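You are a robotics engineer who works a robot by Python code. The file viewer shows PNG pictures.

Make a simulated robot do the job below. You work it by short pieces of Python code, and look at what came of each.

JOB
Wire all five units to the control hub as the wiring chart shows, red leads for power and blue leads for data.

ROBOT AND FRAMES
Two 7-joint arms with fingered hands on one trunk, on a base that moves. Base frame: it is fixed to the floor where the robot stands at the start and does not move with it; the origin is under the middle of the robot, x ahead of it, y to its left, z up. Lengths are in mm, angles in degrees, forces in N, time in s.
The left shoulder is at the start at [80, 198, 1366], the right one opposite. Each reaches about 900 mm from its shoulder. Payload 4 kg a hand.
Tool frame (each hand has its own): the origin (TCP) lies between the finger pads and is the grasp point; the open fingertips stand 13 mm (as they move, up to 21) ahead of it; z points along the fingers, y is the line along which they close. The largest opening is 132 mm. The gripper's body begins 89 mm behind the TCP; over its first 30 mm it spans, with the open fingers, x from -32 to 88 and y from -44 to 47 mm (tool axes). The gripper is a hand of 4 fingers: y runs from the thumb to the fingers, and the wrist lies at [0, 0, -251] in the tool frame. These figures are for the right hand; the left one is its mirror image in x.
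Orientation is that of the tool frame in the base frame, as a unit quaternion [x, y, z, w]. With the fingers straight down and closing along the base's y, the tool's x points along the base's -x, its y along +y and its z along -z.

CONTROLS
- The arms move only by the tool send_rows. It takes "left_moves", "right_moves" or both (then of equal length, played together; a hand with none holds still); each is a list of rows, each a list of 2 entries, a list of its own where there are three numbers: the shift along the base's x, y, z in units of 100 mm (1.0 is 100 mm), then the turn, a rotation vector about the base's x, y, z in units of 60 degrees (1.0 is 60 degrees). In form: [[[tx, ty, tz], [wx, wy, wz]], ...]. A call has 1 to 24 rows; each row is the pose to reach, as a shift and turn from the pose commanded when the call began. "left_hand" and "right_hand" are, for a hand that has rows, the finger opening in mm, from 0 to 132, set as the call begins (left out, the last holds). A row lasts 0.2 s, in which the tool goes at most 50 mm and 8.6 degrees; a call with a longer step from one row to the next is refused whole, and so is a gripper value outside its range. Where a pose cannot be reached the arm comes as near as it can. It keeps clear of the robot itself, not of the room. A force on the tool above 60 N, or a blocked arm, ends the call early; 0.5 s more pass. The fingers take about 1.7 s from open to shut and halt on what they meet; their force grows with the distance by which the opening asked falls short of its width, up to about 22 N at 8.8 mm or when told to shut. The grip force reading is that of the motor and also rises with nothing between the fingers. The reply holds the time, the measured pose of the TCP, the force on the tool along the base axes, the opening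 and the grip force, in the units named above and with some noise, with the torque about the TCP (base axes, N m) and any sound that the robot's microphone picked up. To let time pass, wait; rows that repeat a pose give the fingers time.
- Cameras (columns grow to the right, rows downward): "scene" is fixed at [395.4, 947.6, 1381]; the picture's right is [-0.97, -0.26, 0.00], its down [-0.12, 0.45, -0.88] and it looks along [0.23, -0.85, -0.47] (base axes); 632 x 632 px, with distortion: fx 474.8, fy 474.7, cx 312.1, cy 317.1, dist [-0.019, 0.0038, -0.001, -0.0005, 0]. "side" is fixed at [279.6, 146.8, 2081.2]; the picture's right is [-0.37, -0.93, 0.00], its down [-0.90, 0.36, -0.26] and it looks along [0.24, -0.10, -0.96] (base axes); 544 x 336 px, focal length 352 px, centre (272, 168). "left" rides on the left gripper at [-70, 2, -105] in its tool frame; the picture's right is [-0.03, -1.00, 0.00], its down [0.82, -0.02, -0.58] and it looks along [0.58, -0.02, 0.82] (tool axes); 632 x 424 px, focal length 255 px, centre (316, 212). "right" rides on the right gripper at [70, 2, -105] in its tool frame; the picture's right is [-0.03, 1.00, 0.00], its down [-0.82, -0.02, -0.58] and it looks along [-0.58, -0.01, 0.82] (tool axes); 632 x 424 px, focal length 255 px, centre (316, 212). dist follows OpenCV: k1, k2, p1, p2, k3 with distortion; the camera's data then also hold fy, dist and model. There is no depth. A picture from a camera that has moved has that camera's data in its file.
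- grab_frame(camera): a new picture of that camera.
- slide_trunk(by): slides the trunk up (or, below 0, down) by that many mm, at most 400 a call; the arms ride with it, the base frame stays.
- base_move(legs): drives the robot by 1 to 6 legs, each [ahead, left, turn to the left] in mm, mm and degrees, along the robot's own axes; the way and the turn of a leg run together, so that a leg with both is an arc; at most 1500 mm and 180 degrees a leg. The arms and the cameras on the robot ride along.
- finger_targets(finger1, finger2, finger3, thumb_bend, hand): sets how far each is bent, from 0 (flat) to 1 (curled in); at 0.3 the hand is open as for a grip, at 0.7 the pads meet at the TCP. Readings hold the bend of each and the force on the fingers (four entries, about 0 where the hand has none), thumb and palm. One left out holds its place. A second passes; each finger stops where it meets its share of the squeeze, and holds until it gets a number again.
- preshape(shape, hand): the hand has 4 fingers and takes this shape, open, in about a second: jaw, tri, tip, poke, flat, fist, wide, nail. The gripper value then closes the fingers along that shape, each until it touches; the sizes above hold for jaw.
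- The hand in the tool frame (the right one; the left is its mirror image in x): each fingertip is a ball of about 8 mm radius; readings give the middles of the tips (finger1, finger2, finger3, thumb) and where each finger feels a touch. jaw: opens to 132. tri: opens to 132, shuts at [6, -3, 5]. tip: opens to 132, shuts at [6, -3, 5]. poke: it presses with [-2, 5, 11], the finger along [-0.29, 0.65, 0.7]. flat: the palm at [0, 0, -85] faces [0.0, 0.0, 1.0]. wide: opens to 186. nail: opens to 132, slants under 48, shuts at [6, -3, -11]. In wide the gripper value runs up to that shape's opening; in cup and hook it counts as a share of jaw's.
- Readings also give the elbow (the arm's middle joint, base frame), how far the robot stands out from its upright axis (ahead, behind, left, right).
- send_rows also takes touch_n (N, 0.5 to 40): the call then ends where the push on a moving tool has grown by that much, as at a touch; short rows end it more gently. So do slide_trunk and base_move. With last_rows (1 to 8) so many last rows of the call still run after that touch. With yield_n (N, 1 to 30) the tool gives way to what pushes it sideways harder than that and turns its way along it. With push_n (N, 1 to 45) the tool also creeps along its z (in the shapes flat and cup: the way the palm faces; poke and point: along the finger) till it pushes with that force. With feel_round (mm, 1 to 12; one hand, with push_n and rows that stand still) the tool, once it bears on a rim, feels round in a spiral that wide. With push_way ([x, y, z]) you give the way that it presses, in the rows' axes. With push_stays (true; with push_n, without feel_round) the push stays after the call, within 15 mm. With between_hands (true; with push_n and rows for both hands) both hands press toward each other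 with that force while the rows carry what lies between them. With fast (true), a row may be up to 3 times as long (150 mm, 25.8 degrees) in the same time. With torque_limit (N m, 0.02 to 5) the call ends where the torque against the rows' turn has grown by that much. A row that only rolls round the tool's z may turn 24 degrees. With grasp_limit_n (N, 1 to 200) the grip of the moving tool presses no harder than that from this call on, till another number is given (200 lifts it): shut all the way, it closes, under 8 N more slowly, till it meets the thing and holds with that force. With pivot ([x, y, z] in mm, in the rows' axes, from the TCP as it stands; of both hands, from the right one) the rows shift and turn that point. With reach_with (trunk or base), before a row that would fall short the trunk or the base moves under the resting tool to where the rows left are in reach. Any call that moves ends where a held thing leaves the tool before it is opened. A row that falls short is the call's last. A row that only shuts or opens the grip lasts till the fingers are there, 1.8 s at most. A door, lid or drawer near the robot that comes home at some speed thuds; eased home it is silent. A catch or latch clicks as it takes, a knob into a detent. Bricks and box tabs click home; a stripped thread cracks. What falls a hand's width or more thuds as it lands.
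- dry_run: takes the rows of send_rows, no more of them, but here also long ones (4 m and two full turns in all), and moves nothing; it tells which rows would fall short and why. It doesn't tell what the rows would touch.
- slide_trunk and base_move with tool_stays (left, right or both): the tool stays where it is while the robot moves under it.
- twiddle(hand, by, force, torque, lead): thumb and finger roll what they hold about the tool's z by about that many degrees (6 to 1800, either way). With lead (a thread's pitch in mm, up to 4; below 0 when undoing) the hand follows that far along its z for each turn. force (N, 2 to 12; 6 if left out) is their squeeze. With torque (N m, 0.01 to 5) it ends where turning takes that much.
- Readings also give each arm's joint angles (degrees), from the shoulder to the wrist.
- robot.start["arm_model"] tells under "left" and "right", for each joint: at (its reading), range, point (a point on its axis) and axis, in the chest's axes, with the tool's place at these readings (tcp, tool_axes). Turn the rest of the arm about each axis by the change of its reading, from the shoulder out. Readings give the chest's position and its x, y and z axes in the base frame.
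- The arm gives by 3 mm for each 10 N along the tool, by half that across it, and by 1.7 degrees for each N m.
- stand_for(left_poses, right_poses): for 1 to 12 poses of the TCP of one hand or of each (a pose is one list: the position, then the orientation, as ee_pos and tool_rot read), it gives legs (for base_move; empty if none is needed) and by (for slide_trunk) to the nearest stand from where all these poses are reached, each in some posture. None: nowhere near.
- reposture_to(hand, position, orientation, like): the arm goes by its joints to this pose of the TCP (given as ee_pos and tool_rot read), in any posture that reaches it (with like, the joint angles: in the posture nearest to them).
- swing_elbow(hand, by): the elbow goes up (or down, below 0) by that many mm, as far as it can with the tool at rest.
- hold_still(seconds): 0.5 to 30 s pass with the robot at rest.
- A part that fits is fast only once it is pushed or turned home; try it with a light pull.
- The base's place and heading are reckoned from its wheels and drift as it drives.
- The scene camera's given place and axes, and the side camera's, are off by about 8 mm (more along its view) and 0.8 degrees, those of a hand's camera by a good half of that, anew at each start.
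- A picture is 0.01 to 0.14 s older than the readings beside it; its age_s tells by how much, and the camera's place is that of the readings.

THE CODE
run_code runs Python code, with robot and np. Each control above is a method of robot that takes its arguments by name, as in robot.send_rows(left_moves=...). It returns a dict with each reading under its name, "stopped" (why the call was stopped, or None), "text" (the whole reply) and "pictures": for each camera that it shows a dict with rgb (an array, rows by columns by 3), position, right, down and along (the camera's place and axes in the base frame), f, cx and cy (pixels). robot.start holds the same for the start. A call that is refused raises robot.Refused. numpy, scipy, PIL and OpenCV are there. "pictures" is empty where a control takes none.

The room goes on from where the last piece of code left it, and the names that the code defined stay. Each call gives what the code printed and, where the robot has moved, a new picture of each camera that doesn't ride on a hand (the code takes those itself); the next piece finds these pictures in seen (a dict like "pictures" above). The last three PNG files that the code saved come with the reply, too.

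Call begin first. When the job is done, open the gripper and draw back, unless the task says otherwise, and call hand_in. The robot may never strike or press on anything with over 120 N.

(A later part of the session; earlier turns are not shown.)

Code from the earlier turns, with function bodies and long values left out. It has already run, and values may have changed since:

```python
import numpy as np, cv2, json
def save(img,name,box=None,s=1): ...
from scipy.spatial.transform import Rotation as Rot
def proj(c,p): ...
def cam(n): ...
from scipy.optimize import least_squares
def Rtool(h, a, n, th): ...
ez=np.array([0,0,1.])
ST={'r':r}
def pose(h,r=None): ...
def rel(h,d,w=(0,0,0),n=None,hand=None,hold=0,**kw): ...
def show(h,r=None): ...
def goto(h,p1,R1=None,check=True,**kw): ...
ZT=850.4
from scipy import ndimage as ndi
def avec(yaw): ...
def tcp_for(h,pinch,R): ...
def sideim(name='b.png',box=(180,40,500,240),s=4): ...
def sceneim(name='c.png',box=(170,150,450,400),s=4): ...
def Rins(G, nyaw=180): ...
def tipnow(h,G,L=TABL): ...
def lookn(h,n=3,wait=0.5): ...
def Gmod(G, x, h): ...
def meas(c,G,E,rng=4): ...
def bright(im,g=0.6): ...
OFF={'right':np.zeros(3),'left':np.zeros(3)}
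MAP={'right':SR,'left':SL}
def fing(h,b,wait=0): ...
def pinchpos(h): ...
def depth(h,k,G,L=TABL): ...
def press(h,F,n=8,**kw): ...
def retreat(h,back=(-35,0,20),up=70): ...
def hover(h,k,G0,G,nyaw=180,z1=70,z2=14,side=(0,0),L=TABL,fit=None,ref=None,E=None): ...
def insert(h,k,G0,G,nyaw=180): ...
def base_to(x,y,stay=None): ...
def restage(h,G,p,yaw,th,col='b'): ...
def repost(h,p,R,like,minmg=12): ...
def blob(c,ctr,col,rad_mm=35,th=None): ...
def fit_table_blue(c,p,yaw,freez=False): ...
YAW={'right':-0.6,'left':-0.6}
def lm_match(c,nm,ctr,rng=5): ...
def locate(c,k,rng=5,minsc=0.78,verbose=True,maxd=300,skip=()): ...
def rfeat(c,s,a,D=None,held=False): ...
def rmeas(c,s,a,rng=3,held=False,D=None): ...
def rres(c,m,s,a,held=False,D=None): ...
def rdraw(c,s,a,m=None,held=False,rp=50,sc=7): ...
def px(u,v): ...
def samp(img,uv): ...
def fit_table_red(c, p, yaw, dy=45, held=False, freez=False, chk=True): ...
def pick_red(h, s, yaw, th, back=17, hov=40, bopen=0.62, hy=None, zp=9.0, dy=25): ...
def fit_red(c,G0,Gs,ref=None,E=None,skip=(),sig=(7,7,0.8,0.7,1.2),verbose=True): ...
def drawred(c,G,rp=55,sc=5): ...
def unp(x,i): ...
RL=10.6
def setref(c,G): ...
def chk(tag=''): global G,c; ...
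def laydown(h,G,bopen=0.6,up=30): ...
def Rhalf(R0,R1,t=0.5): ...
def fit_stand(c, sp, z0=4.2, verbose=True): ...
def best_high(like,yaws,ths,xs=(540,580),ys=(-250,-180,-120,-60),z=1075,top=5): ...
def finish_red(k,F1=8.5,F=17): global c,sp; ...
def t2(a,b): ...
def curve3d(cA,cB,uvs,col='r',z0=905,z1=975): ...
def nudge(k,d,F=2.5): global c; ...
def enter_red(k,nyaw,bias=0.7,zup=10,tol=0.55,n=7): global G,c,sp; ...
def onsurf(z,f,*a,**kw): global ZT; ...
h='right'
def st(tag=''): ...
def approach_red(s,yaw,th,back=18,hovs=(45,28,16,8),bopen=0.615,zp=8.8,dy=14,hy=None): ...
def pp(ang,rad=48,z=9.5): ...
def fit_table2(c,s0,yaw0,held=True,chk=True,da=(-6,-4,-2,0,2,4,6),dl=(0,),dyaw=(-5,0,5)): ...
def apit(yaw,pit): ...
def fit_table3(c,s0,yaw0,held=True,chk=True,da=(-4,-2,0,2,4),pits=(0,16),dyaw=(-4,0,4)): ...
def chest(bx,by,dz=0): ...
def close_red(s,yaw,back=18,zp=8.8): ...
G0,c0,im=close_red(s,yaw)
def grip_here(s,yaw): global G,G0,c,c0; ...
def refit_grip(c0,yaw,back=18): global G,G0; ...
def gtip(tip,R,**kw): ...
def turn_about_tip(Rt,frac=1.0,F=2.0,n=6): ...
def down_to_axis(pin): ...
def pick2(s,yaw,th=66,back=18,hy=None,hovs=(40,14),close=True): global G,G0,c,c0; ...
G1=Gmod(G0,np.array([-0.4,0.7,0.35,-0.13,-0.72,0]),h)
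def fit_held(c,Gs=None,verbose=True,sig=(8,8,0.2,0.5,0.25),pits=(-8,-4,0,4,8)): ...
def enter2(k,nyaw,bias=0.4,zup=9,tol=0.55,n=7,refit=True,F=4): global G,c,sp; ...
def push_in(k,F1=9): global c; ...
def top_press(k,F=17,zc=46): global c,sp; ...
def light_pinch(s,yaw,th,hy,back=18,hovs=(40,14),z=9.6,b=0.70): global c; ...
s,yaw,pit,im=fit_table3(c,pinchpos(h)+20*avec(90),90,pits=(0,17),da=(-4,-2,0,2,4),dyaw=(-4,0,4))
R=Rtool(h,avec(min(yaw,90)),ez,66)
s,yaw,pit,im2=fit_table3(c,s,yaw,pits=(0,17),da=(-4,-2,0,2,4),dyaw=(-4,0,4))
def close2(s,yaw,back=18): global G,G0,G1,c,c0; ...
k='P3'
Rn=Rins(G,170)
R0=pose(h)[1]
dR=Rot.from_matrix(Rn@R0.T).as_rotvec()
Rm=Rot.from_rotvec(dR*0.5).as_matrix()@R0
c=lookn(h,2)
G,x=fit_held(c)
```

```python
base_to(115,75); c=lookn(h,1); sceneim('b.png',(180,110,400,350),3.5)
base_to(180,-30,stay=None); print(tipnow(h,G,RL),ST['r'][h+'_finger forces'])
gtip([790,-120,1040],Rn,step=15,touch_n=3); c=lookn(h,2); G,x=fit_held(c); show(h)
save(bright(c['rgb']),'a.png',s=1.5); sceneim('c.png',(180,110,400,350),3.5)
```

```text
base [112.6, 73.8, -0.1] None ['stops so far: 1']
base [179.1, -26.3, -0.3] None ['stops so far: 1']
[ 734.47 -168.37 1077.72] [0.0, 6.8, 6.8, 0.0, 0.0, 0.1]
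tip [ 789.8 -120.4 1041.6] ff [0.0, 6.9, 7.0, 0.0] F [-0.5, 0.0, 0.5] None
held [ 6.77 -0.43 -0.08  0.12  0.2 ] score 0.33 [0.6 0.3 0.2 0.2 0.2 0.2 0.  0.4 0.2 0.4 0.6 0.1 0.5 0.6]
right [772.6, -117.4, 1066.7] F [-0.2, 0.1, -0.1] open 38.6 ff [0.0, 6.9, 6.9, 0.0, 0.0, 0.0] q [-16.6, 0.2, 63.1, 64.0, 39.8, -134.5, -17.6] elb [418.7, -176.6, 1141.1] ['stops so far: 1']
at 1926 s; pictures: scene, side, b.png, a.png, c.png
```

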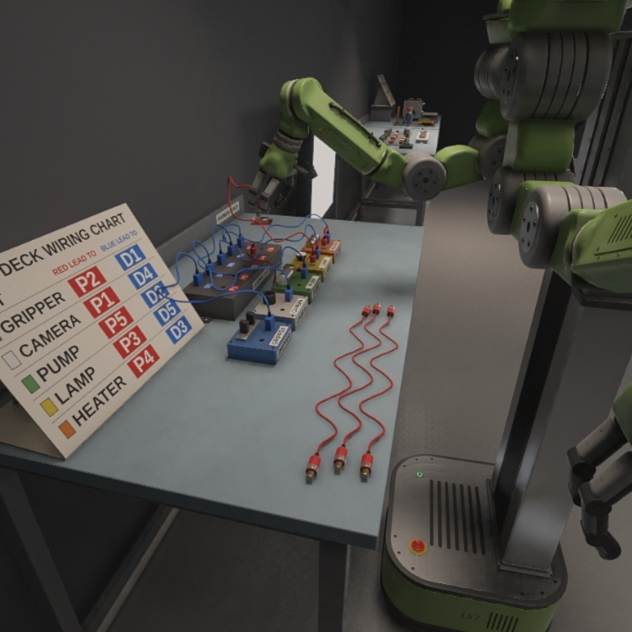

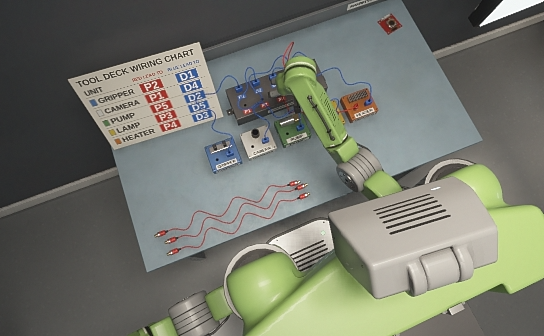

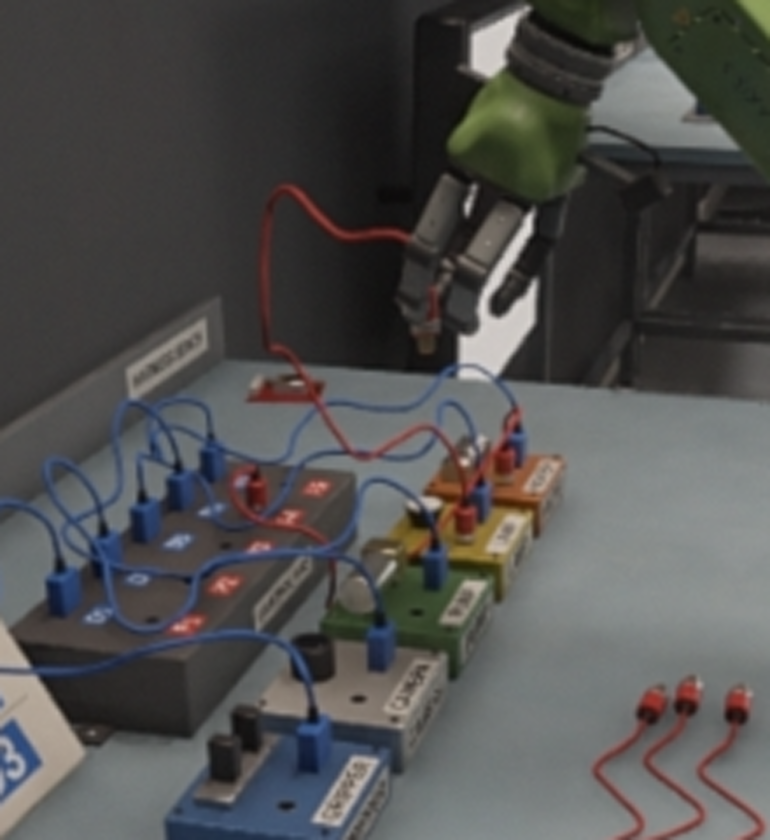

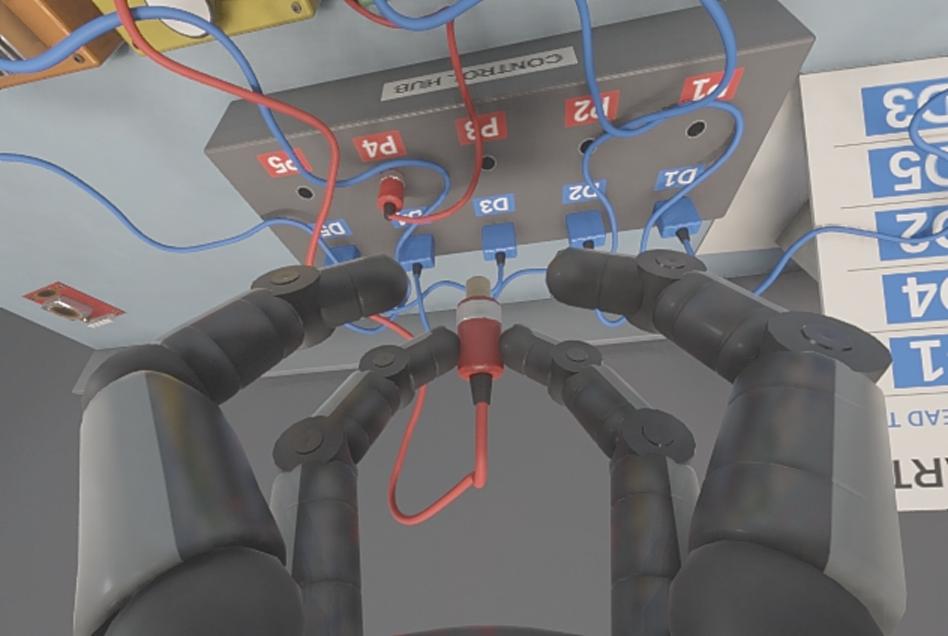

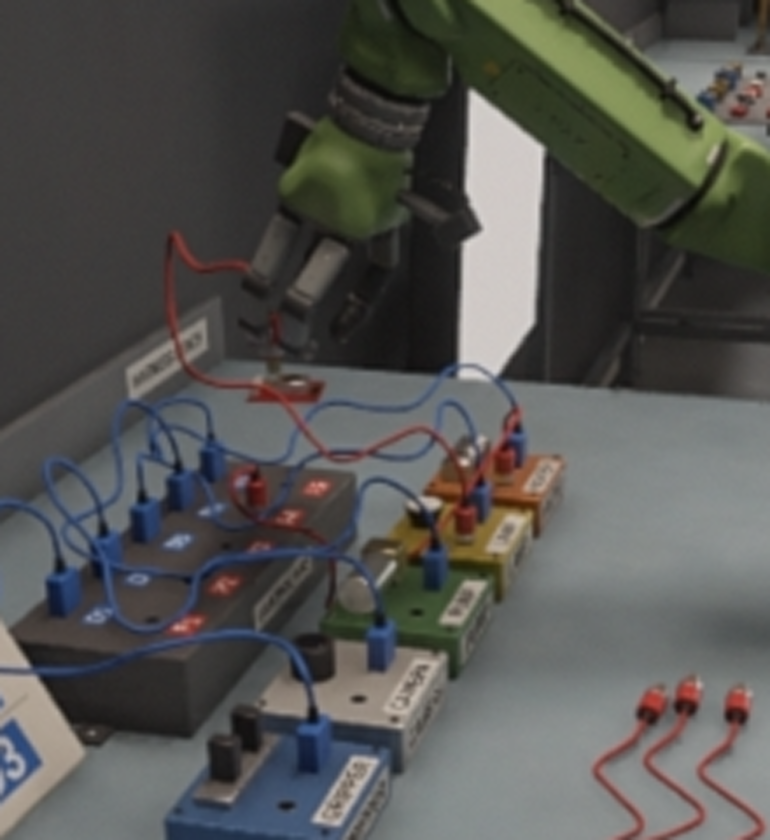

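```python
sp=MAP[h][k]+OFF[h]; Rn=Rins(G,170)
gtip(sp+[-8,0,75],Rn,step=12,touch_n=3); c=lookn(h,2); G,x=fit_held(c); sp_,sy,ob=locate(c,k,rng=10); sp=sp_; OFF[h]=sp-MAP[h][k]; YAW[h]=sy
Rn=Rins(G,170); gtip(sp+[0,4,32],Rn,step=10,touch_n=3); c=lookn(h,2); G,x=fit_held(c); sp_,sy,ob=locate(c,k)
save(bright(c['rgb']),'a.png',s=2); sceneim('c.png',(170,150,350,330),5); save(drawred(c,G,50,5),'b.png')
```

```text
tip [ 820.7 -109.6  987.2] ff [0.0, 6.9, 6.9, 0.0] F [0.4, 0.3, -1.1] None
held [14.06 -0.56  0.06  0.19  0.15] score 0.29 [0.6 0.1 0.2 0.1 0.1 0.6 0.3 0.2 0.1 0.1 1.8 0.1 0.2 2. ]
sock P3 off [ -2.03 -25.34   0.29  -2.23] LD3:0.92 LP4:0.95 LP5:0.94 LD5:0.95 res 0.3
tip [ 831.8 -113.7  942.8] ff [0.0, 6.9, 6.8, 0.0] F [0.3, 0.2, -0.6] None
held [-4.06 -0.72 -0.07  0.11 -0.2 ] score 0.27 [0.  0.4 0.1 0.  0.2 0.  1.3 0.2 0.1 1.6 0.2 0.2 1.4 0. ]
sock P3 off [ -2.99 -24.51   0.11  -2.28] P1:0.81 P3:0.91 P5:0.90 LD1:0.94 LD3:0.92 LP4:0.94 LD5:0.86 res 0.8
at 1933 s; pictures: scene, side, a.png, c.png, b.png
```

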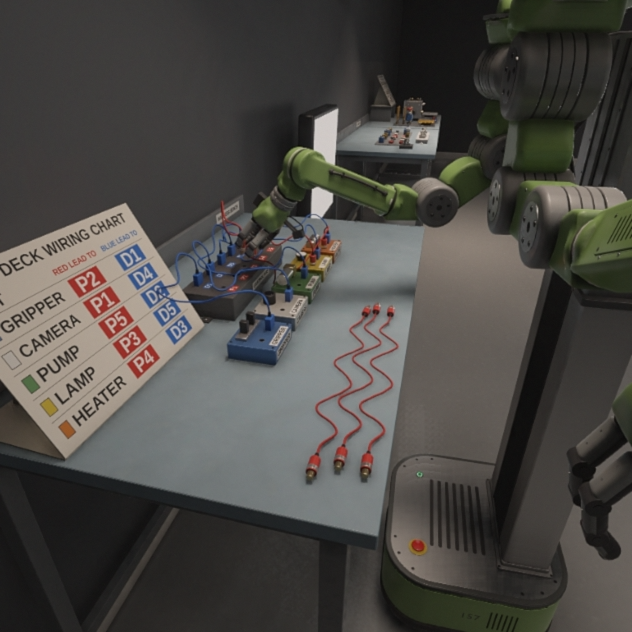

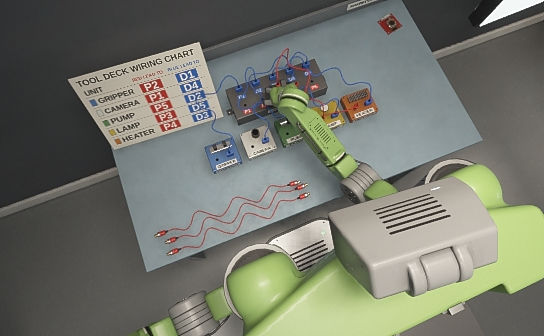

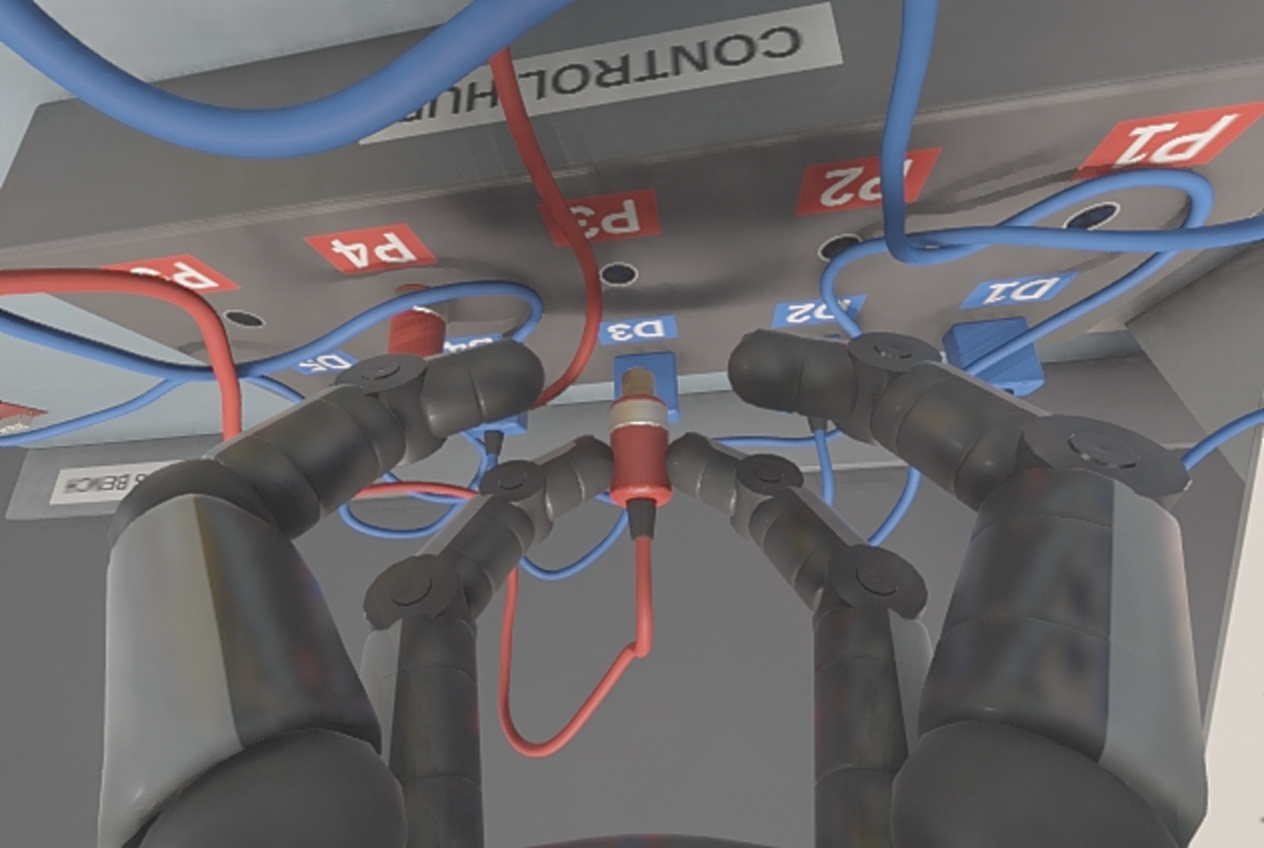

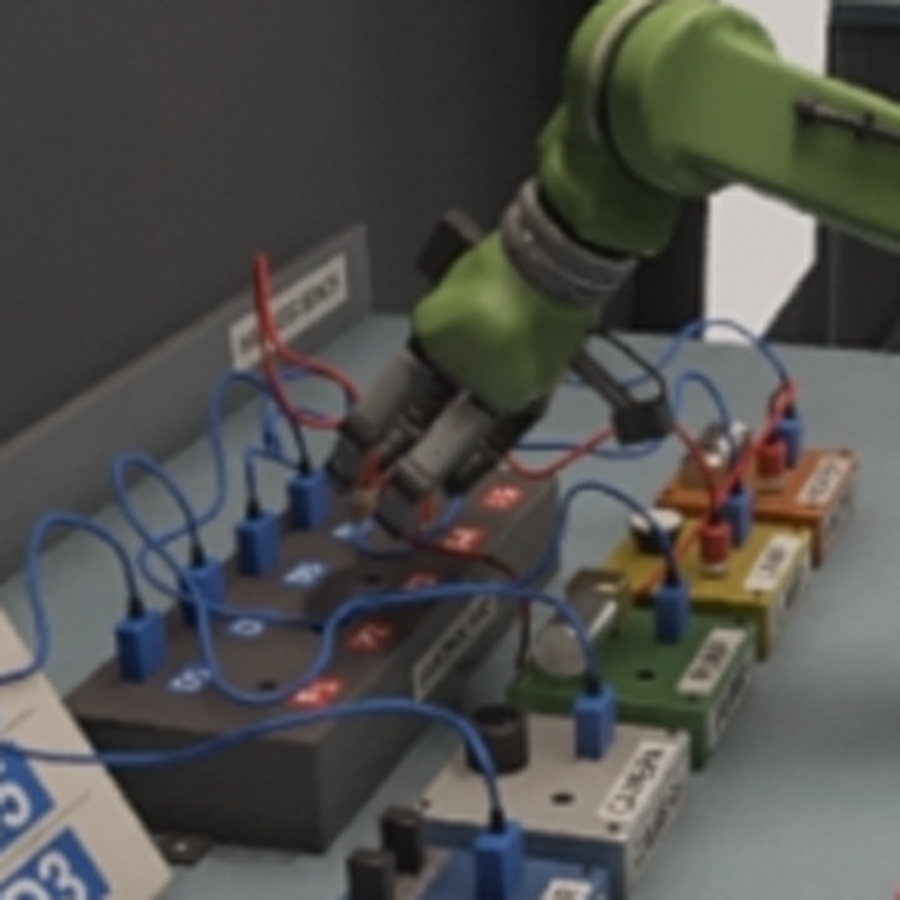

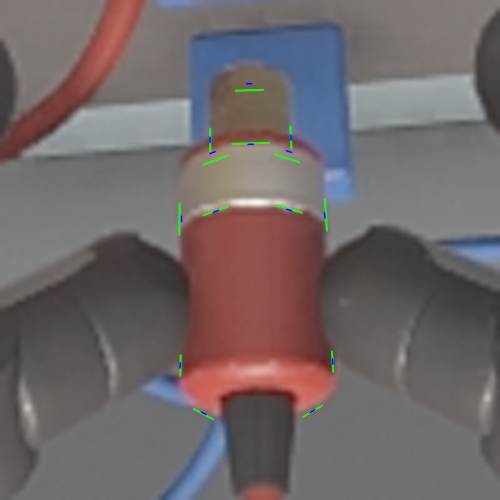

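```python
FP={'tip':(RL-0.6,0,4.4),'g2':(-8.0,0,8.0),'bb':(-27.6,0,4.0),'bt':(-39.0,0,2.2)}
def fproj(c,G): return {k_:proj(c,c['tp']+c['tR']@(G[0]+G[1]@np.array(v))) for k_,v in FP.items()}
def fmeas(c,G,rng=5.5,dbg=None):
    q=fproj(c,G); out={}; im=c.get('rgbf',c['rgb']).astype(np.float32); d=np.ravel(q['tip'])-np.ravel(q['bt']); d/=np.linalg.norm(d); l=np.array([-d[1],d[0]])
    for k_,uv in q.items():
        uv=np.ravel(uv); t=np.arange(-rng-2,rng+2.01,0.1); ws=(-1.5,-.75,0,.75,1.5) if k_!='bt' else (-1,0,1)
        P_=np.mean([[ndi.map_coordinates(im[...,j],[uv[1]+t*d[1]+w*l[1],uv[0]+t*d[0]+w*l[0]],order=1) for j in range(3)] for w in ws],0); S=P_.sum(0)+30
        red=(P_[0]-(P_[1]+P_[2])/2)/S; yel=((P_[0]+P_[1])/2-P_[2])/S
        f={'tip':-yel,'g2':-red,'bb':red,'bt':-red}[k_]; g=ndi.gaussian_filter1d(f,7,order=1)*10; g[np.abs(t)>rng]=0
        i=np.argmax(g); w=np.clip(g-0.6*g[i],0,None)*(np.abs(t-t[i])<2); out[k_]=((t*w).sum()/w.sum(),g[i])
    return out,d
def fset(cref,Gref):
    global FREF; o,d=fmeas(cref,Gref); FREF={k_:v[0] for k_,v in o.items()}; print('ref',{k_:np.round(v,2) for k_,v in o.items()})
def fpitch(c,x0,verbose=True):
    # x0: start (pitch,yaw,ax,lat,nrm) about G1; fits pitch and ax
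    x=np.array(x0,float)
    for it in range(2):
        Gc=Gmod(G1,np.r_[x,0],h); o,d=fmeas(c,Gc); q=fproj(c,Gc)
        def f(y):
            q2=fproj(c,Gmod(G1,np.r_[y[0],x[1],y[1],x[3],x[4],0],h))
            return np.r_[[((np.ravel(q2[k_])-np.ravel(q[k_]))@d-(o[k_][0]-FREF[k_]))/0.3*min(1,o[k_][1]/0.02) for k_ in FP],y[1]/0.6,(y[0]-x0[0])/10]
        s_=least_squares(f,[x[0],x[2]],loss='cauchy',f_scale=1.5); x[0],x[2]=s_.x
    if verbose: print('  pitch %.1f ax %.2f'%(x[0],x[2]),'res',(s_.fun[:4]*0.3).round(1),'str',[round(o[k_][1],3) for k_ in FP])
    return x
fset(c0,G0)
for p0 in (-2,4,10): x=fpitch(c,[p0,-0.6,0,0.12,0])
G=Gmod(G1,np.r_[x,0],h); save(drawred(c,G,50,5),'b.png')
```

```text
ref {'tip': array([-0.34,  0.04]), 'g2': array([-1.8 ,  0.12]), 'bb': array([-0.37,  0.13]), 'bt': array([3.75, 0.11])}
  pitch 12.2 ax -0.33 res [ 0.  -0.2  0.3 -0. ] str [np.float32(0.104), np.float32(0.13), np.float32(0.155), np.float32(0.081)]
  pitch 12.2 ax -0.33 res [ 0.  -0.2  0.3 -0. ] str [np.float32(0.104), np.float32(0.13), np.float32(0.155), np.float32(0.081)]
  pitch 12.2 ax -0.33 res [ 0.  -0.2  0.3 -0. ] str [np.float32(0.104), np.float32(0.13), np.float32(0.155), np.float32(0.081)]
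at 1933 s; pictures: b.png
```

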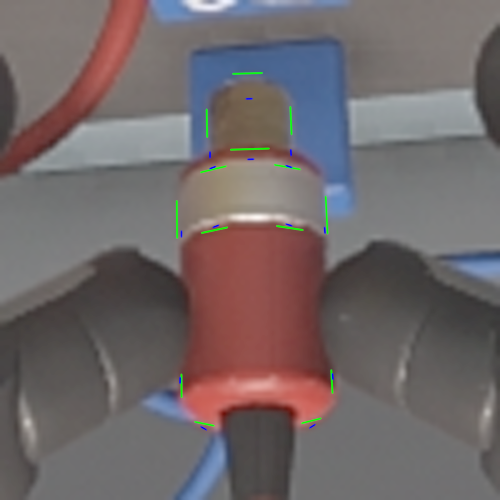

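```python
XH=x.copy()
def held(c,verbose=True):
    global XH,G
    G_,x=fit_held(c,verbose=False,pits=(XH[0],)); x[0]=XH[0]; x[2]=XH[2]; x[4]=0; XH=fpitch(c,x,verbose); G=Gmod(G1,np.r_[XH,0],h); return XH
def enter3(k,nyaw,bias=0.3,zup=9,tol=0.55,n=7,F=4,maxturn=4):
    global G,c,sp
    for it in range(n):
        c=lookn(h,2); x=held(c,False)
        sp_,sy,ob=locate(c,k,minsc=0.7,verbose=False); nm=[o[0] for o in ob]
        if len(ob): sp=sp_; OFF[h]=sp-MAP[h][k]
        tg=sp+bias*avec(nyaw); e=tipnow(h,G,RL)-tg; ax=pose(h)[1]@G[1][:,0]
        print('  err',e.round(1),'lean',np.degrees(ax[:2]).round(1),x[:3].round(1),nm)
        if it==n-1 or (np.linalg.norm(e[:2])<tol and e[2]<zup+3 and (k in nm or it>2)): break
        d=-e+[0,0,zup]
        if np.linalg.norm(e[:2])<3: d[:2]*=0.8
        if abs(d[2])<1.5: d[2]=0
        rel(h,d,n=max(2,int(np.linalg.norm(d)/8)+1))
    im1=drawred(c,G,50,5)
    if np.linalg.norm(e[:2])>1.2: print('NOT ALIGNED'); save(im1,'b.png'); return None
    press(h,F,n=14); e,c,sp_=depth(h,k,G,RL); save(np.hstack([im1,drawred(c,G,50,5)]),'b.png'); return e
sp=sp_; OFF[h]=sp-MAP[h][k]
Rn=Rins(G,170); gtip(sp+[0,2,22],Rn,step=8,touch_n=3)
e=enter3(k,170); save(bright(c['rgb']),'a.png',s=1.5); sceneim('c.png',(170,150,350,330),5)
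```

```text
tip [ 832.8 -116.3  932.2] ff [0.0, 6.9, 6.8, 0.0] F [-0.5, 0.1, -0.3] None
  err [-2.6  2.4 21.4] lean [-5.8  0.7] [18.5 -0.4  0. ] ['P1', 'P3', 'P5', 'LD1', 'LD3', 'LP4', 'LP5']
  err [ 3.1 -1.   9.2] lean [ 0.6 -0.5] [12.  -0.3 -0.3] ['P1', 'P2', 'P5', 'LD1']
  err [-0.5  0.4  9.2] lean [ 0.7 -0. ] [12.  -0.8 -0.3] ['P1', 'P2', 'P5', 'LD1']
  err [0.7 0.4 9.5] lean [ 0.8 -0. ] [11.9 -0.8 -0.4] ['P1', 'P5', 'LD1']
  err [-0.1 -0.2  9.7] lean [ 0.7 -0.1] [12.  -0.8 -0.3] ['P1', 'P2', 'P5', 'LD1']
  press 4 None ['stops so far: 1']
  tip-sock [-0.93  0.42 -1.17] F [-0.73, 0.34, 3.86] ff [0.1, 7.4, 7.6, 0.1, 0.1, 0.1] n 3
at 1942 s; pictures: scene, side, b.png, a.png, c.png
```

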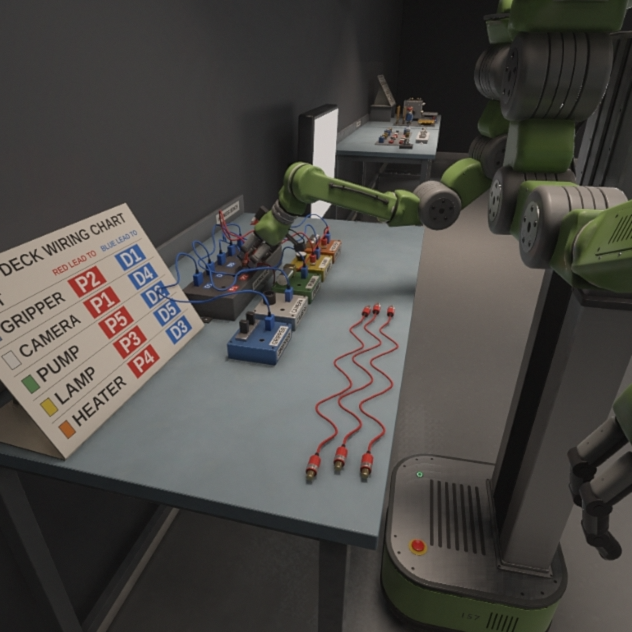

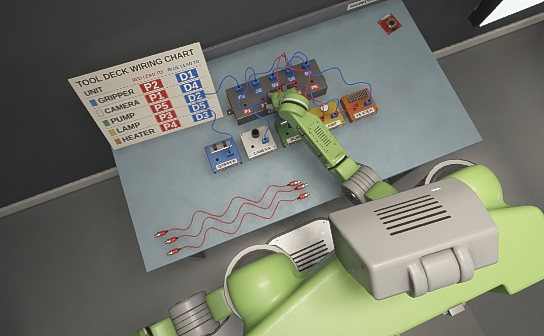

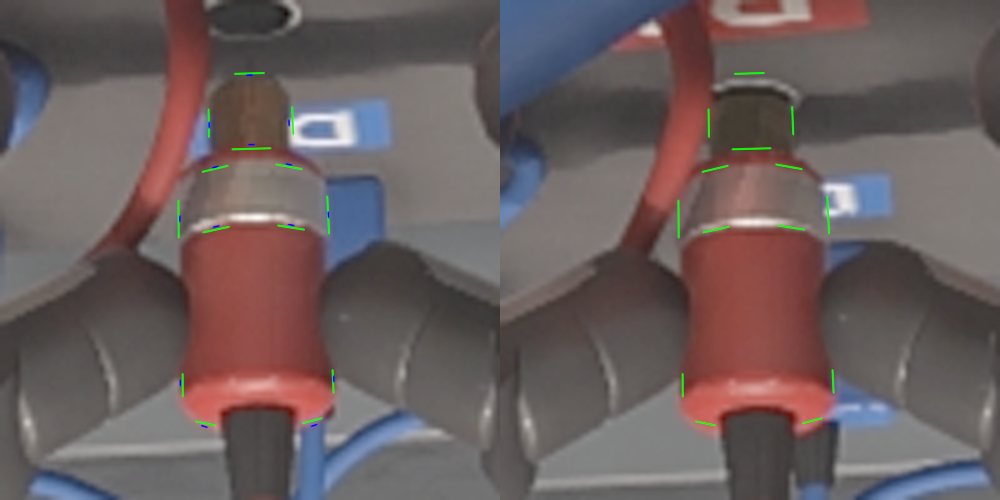

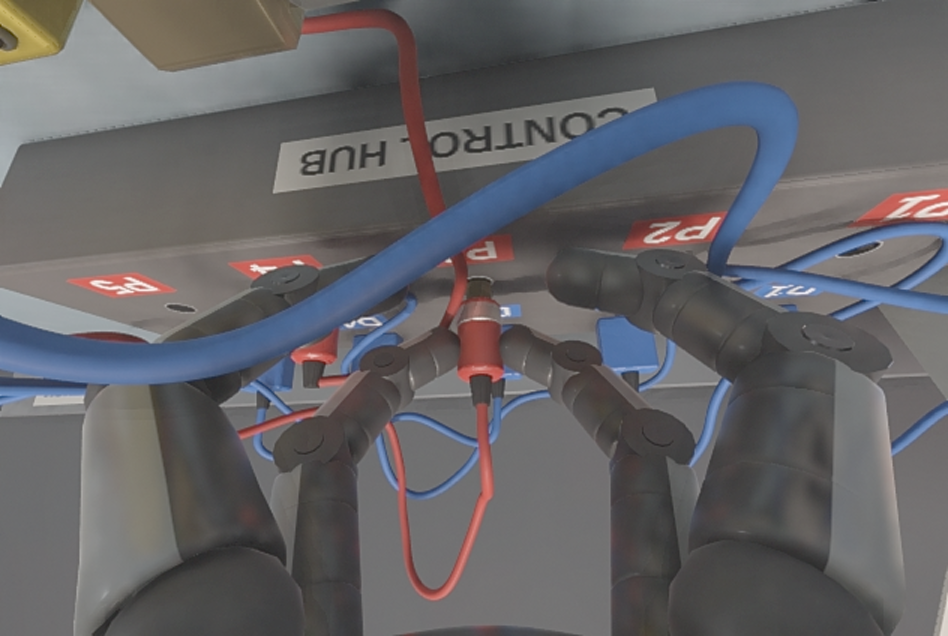

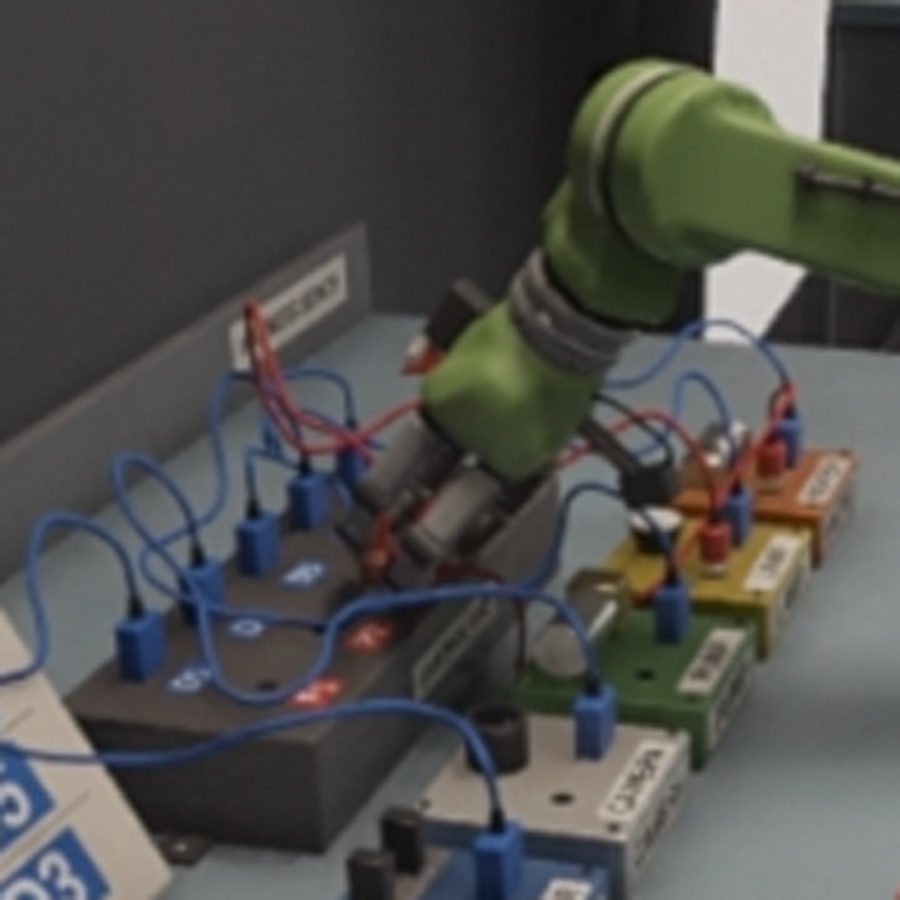

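```python
w=lambda c:cv2.resize(bright(c['rgb'])[170:290,280:360],None,fx=7,fy=7,interpolation=cv2.INTER_CUBIC)
im=np.hstack([w(c0),w(c)]).copy()
for v in range(0,840,70): cv2.line(im,(0,v),(1120,v),(255,255,0),1)
save(im,'a.png')
acc=0
for i in range(6): cs=cam('scene'); acc=acc+cs['rgb'].astype(np.float32)
cs['rgb']=(acc/6).astype(np.uint8); save(bright(cs['rgb'][235:285,215:275]),'b.png',s=14)
print(proj(cs,sp),proj(cs,sp+[0,0,40]),proj(cs,sp+[-8,0,40]))
```

```text
[254.8  270.57] [253.91 256.01] [256.86 256.3 ]
at 1942 s; pictures: a.png, b.png
```

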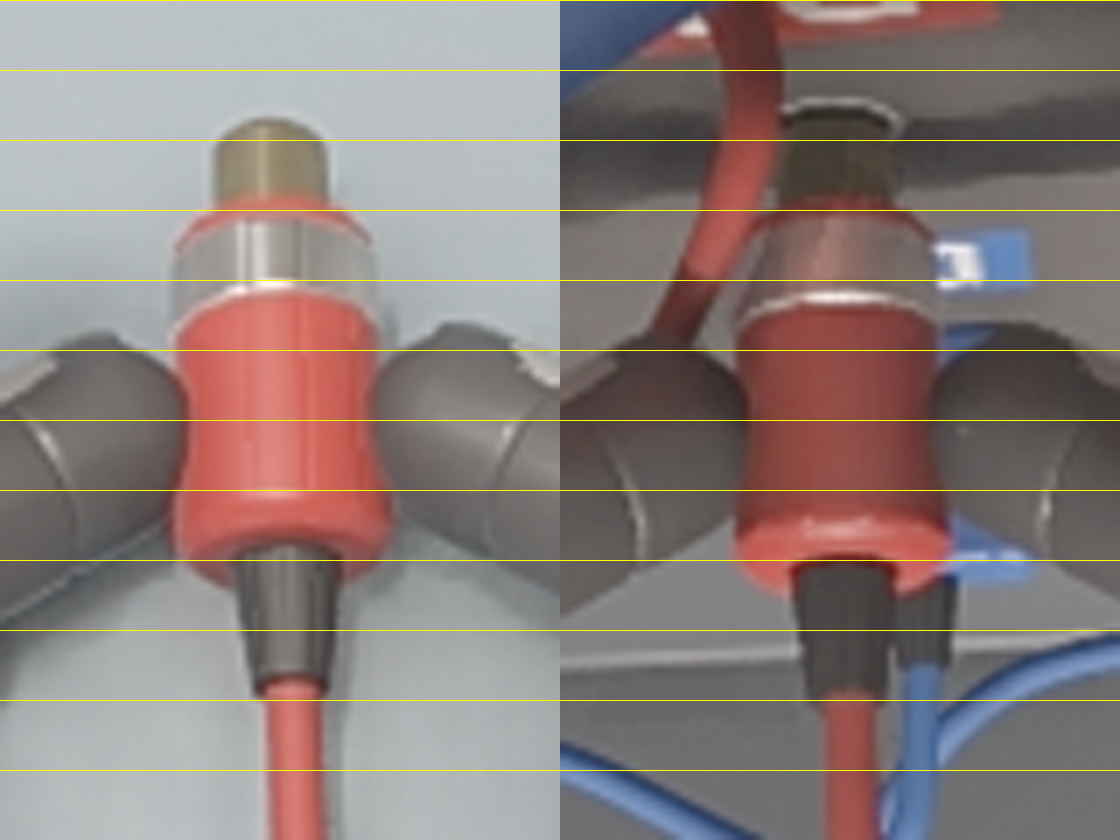

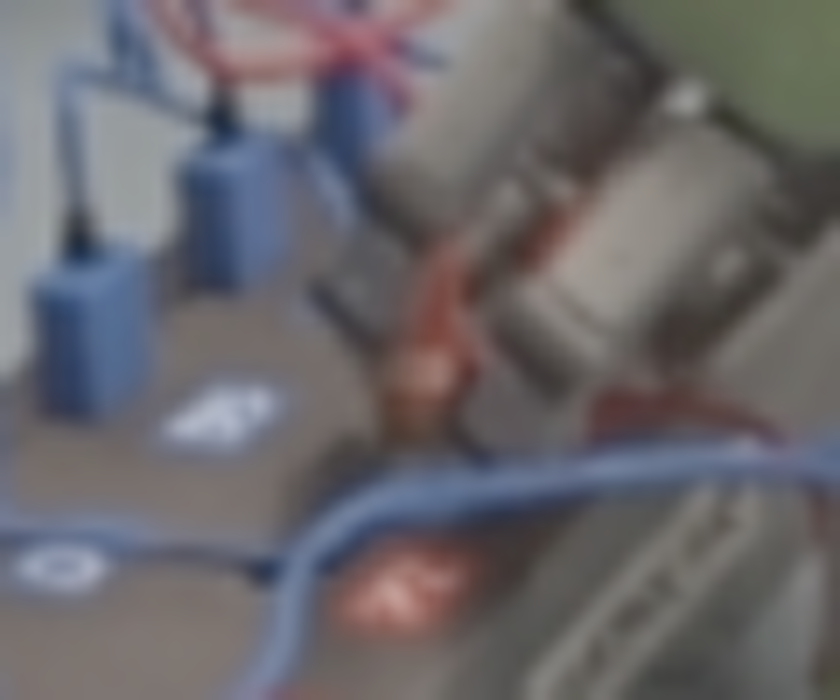

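```python
def fabs(c,G):
    o,d=fmeas(c,G); q=fproj(c,G); return {k_:round(float((np.ravel(q[k_])+o[k_][0]*d)[1]),1) for k_ in FP}
print('c0 ',fabs(c0,G0)); print('now',fabs(c,G)); 
for p in (0,6,12): print(p,{k_:round(float(np.ravel(v)[1]),1) for k_,v in fproj(c,Gmod(G1,np.array([p,0,0,0,0,0.]),h)).items()})
fpitch(c0,[0,0,0,0,0]); fpitch(c,[0,0,0,0,0]); fpitch(c,[12,0,0,0,0])
print(c['tR'].T@(c['position']-c['tp']), c0['tR'].T@(c0['position']-c0['tp']))
```

```text
c0  {'tip': 186.9, 'g2': 211.5, 'bb': 247.0, 'bt': 265.8}
now {'tip': 185.2, 'g2': 213.4, 'bb': 250.1, 'bt': 268.5}
0 {'tip': 186.9, 'g2': 209.6, 'bb': 246.1, 'bt': 268.9}
6 {'tip': 184.5, 'g2': 209.7, 'bb': 247.3, 'bt': 270.2}
12 {'tip': 182.5, 'g2': 210.2, 'bb': 248.3, 'bt': 271.1}
  pitch 1.3 ax -0.12 res [ 0.  -0.1 -0.   0.1] str [np.float32(0.042), np.float32(0.116), np.float32(0.131), np.float32(0.107)]
  pitch 9.0 ax -0.92 res [ 0.   0.1  0.2 -0.3] str [np.float32(0.022), np.float32(0.149), np.float32(0.165), np.float32(0.078)]
  pitch 9.0 ax -0.92 res [ 0.   0.1  0.2 -0.3] str [np.float32(0.022), np.float32(0.149), np.float32(0.165), np.float32(0.078)]
[  70.43    0.43 -101.64] [  70.43    0.43 -101.64]
at 1942 s; pictures: none, as the robot has not moved
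```

```python
cC=c
def zoom(c,box=(295,170,345,280),s=9):
    a=c.get('rgbf',c['rgb']).astype(np.float32)[box[1]:box[3],box[0]:box[2]]; a=np.clip(a/np.percentile(a,99),0,1)**0.6*255
    return cv2.resize(a,None,fx=s,fy=s,interpolation=cv2.INTER_CUBIC).clip(0,255).astype(np.uint8)
rel(h,[0,0,9],n=3); c=lookn(h,4); print(fabs(c,G)); x=fpitch(c,[4,-0.8,0,0.1,0])
im=np.hstack([zoom(c0),zoom(cC),zoom(c)]).copy()
for v in range(0,990,45): cv2.line(im,(0,v),(30,v),(255,255,0),1); cv2.line(im,(450,v),(480,v),(255,255,0),1); cv2.line(im,(900,v),(930,v),(255,255,0),1); cv2.putText(im,str(170+v//9),(32,v+5),0,0.5,(255,255,0),1)
save(im,'a.png')
```

```text
{'tip': 182.3, 'g2': 213.3, 'bb': 251.0, 'bt': 268.9}
  pitch 17.2 ax -0.52 res [-0.  -0.2  0.6  0. ] str [np.float32(0.03), np.float32(0.136), np.float32(0.157), np.float32(0.068)]
at 1944 s; pictures: scene, side, a.png
```

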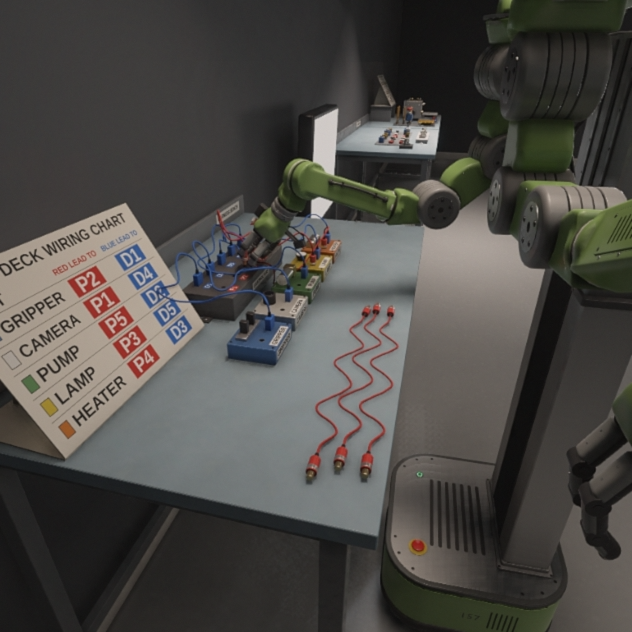

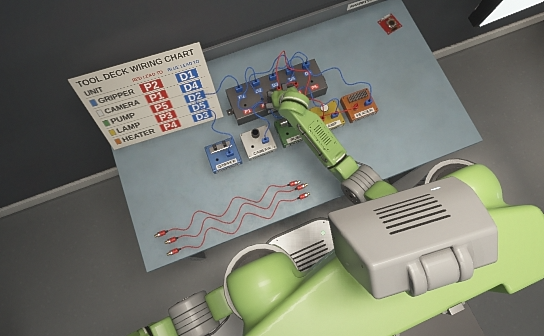

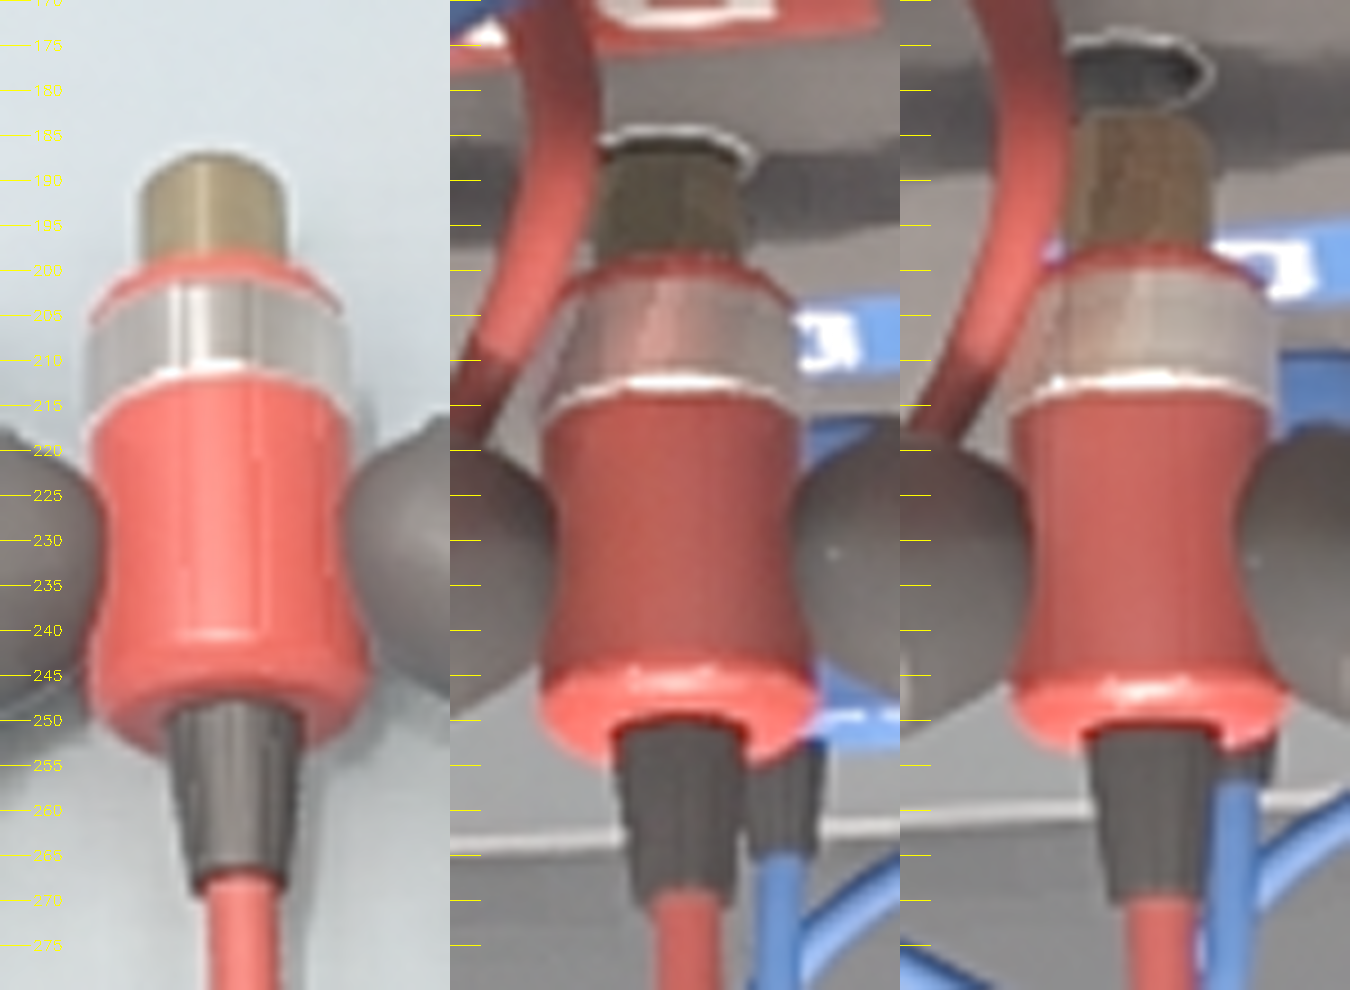

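```python
XH=x.copy(); e=enter3(k,170,bias=0.4,zup=3,tol=0.6,n=7,F=3.5); x=fpitch(c,XH); save(zoom(c),'a.png')
```

```text
err [-3.8  1.4  4.9] lean [-6.2  1.3] [19.  -0.9  0.1] ['P1', 'LD1', 'LP2', 'LP5']
  err [-0.3  1.8  2.7] lean [-7.8  2.9] [20.9 -2.1  0.4] ['LD1', 'LP5']
  err [-1.8 -0.1  2.5] lean [-10.    2.8] [23.1 -1.7  0.6] ['LD1', 'LP2', 'LP5']
  err [-1.4  1.6  2.6] lean [-11.6   5.5] [25.2 -4.1  1. ] ['LD1', 'LP5']
  err [-0.9  0.1  2.2] lean [-12.3   5.5] [25.8 -4.   1.2] ['LD1']
  err [-1.8 -0.2  2.4] lean [-14.4   6.1] [28.1 -4.3  1.6] ['LD1']
  err [-0.6  1.   2.6] lean [-16.9   6.4] [30.7 -4.1  1.9] ['LD1', 'LP3']
  press 3.5 None ['stops so far: 1']
  tip-sock [-1.68  2.36 -3.86] F [0.16, -0.11, -0.21] ff [0.0, 7.0, 7.1, 0.0, 0.0, 0.1] n 2
  pitch 30.0 ax -0.36 res [-3.2  0.1  4.1  0. ] str [np.float32(0.032), np.float32(0.001), np.float32(0.08), np.float32(0.079)]
at 1966 s; pictures: scene, side, b.png, a.png
```

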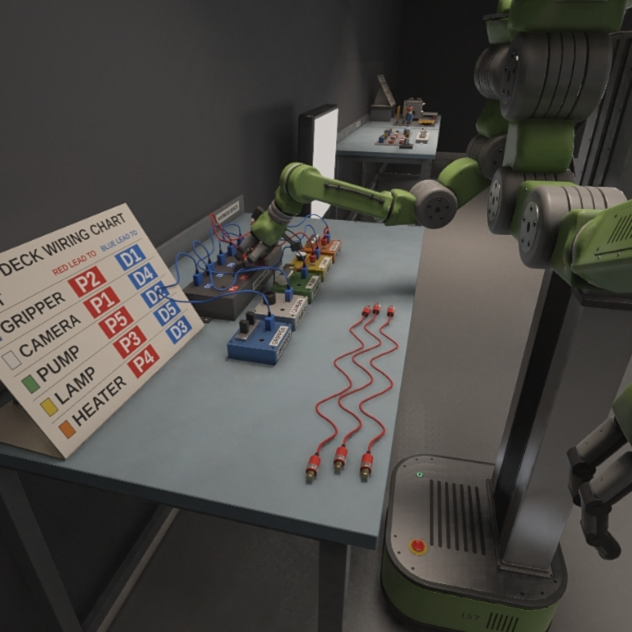

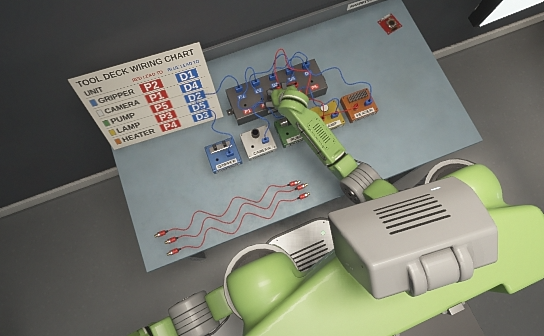

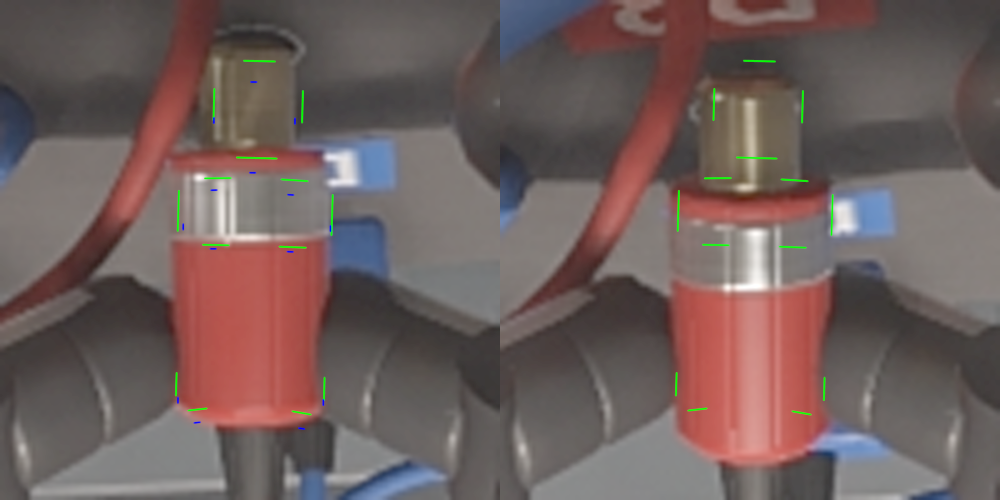

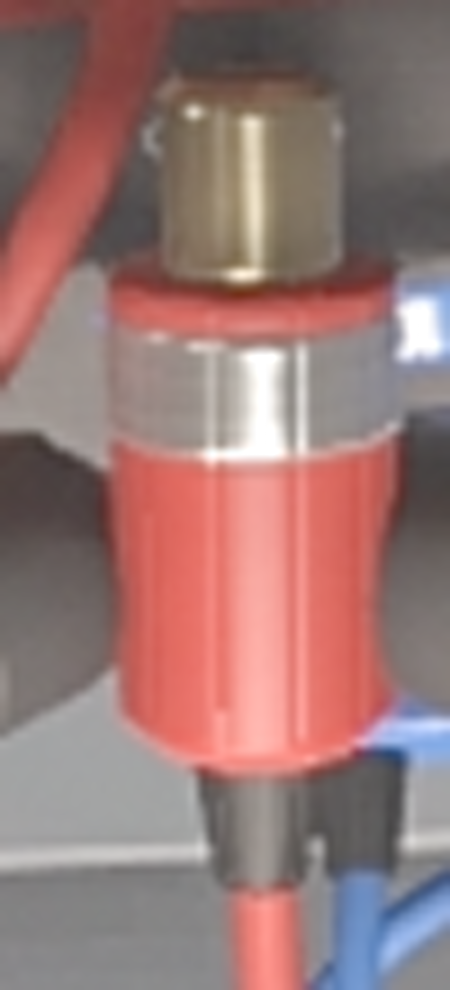

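```python
c=lookn(h,4); r=ST['r']; print(r[h+'_finger forces'],r[h+'_mean force'],r[h+'_fingertips'][1:3]); print('pinch',pinchpos(h)-sp)
pts={'g2':((-7.1,0,8),221.1),'g1':((-2.0,0,8),208.3),'rear':((-26.3,0,7.7),255.6),'bt':((-37.5,0,2.6),268.3),'tip':((RL-0.8,0,4.6),181.0),'root':((0,0,4.85),201.4)}
ref={'g2':211.5,'g1':201.2,'bt':266.5,'tip':187.3}
for k_,v in ref.items(): print(k_,v,np.ravel(proj(c0,c0['tp']+c0['tR']@(G0[0]+G0[1]@np.array(pts[k_][0]))))[1].round(1))
def f(y):
    Gc=Gmod(G1,np.array([y[0],-3,y[1],0,y[2],0]),h)
    return np.r_[[np.ravel(proj(c,c['tp']+c['tR']@(Gc[0]+Gc[1]@np.array(p))))[1]-v for p,v in pts.values()],y[1]/1.0,y[2]/1.0]
o=least_squares(f,[45,0,0]); print(o.x,o.fun.round(1))
Gc=Gmod(G1,np.array([o.x[0],-3,o.x[1],0,o.x[2],0]),h); print('tip',tipnow(h,Gc,RL)-sp,'axis',pose(h)[1]@Gc[1][:,0])
save(bright(c['rgb']),'a.png',s=2); sceneim('c.png',(190,190,300,300),8)
```

```text
[0.1, 7.1, 7.0, 0.0, 0.0, 0.0] [-0.14, -0.07, 0.5] [[-17.8, 12.1, 3.4], [-17.9, -11.4, 3.4]]
pinch [ 4.97 -2.27 24.46]
g2 211.5 208.2
g1 201.2 200.3
bt 266.5 266.3
tip 187.3 186.6
[46.65 -0.93  1.8 ] [-2.9  0.1 -2.2  0.   2.6  1.6 -0.9  1.8]
tip [-9.93  1.9   1.95] axis [-0.54  0.13 -0.83]
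at 1967 s; pictures: scene, side, a.png, c.png
```

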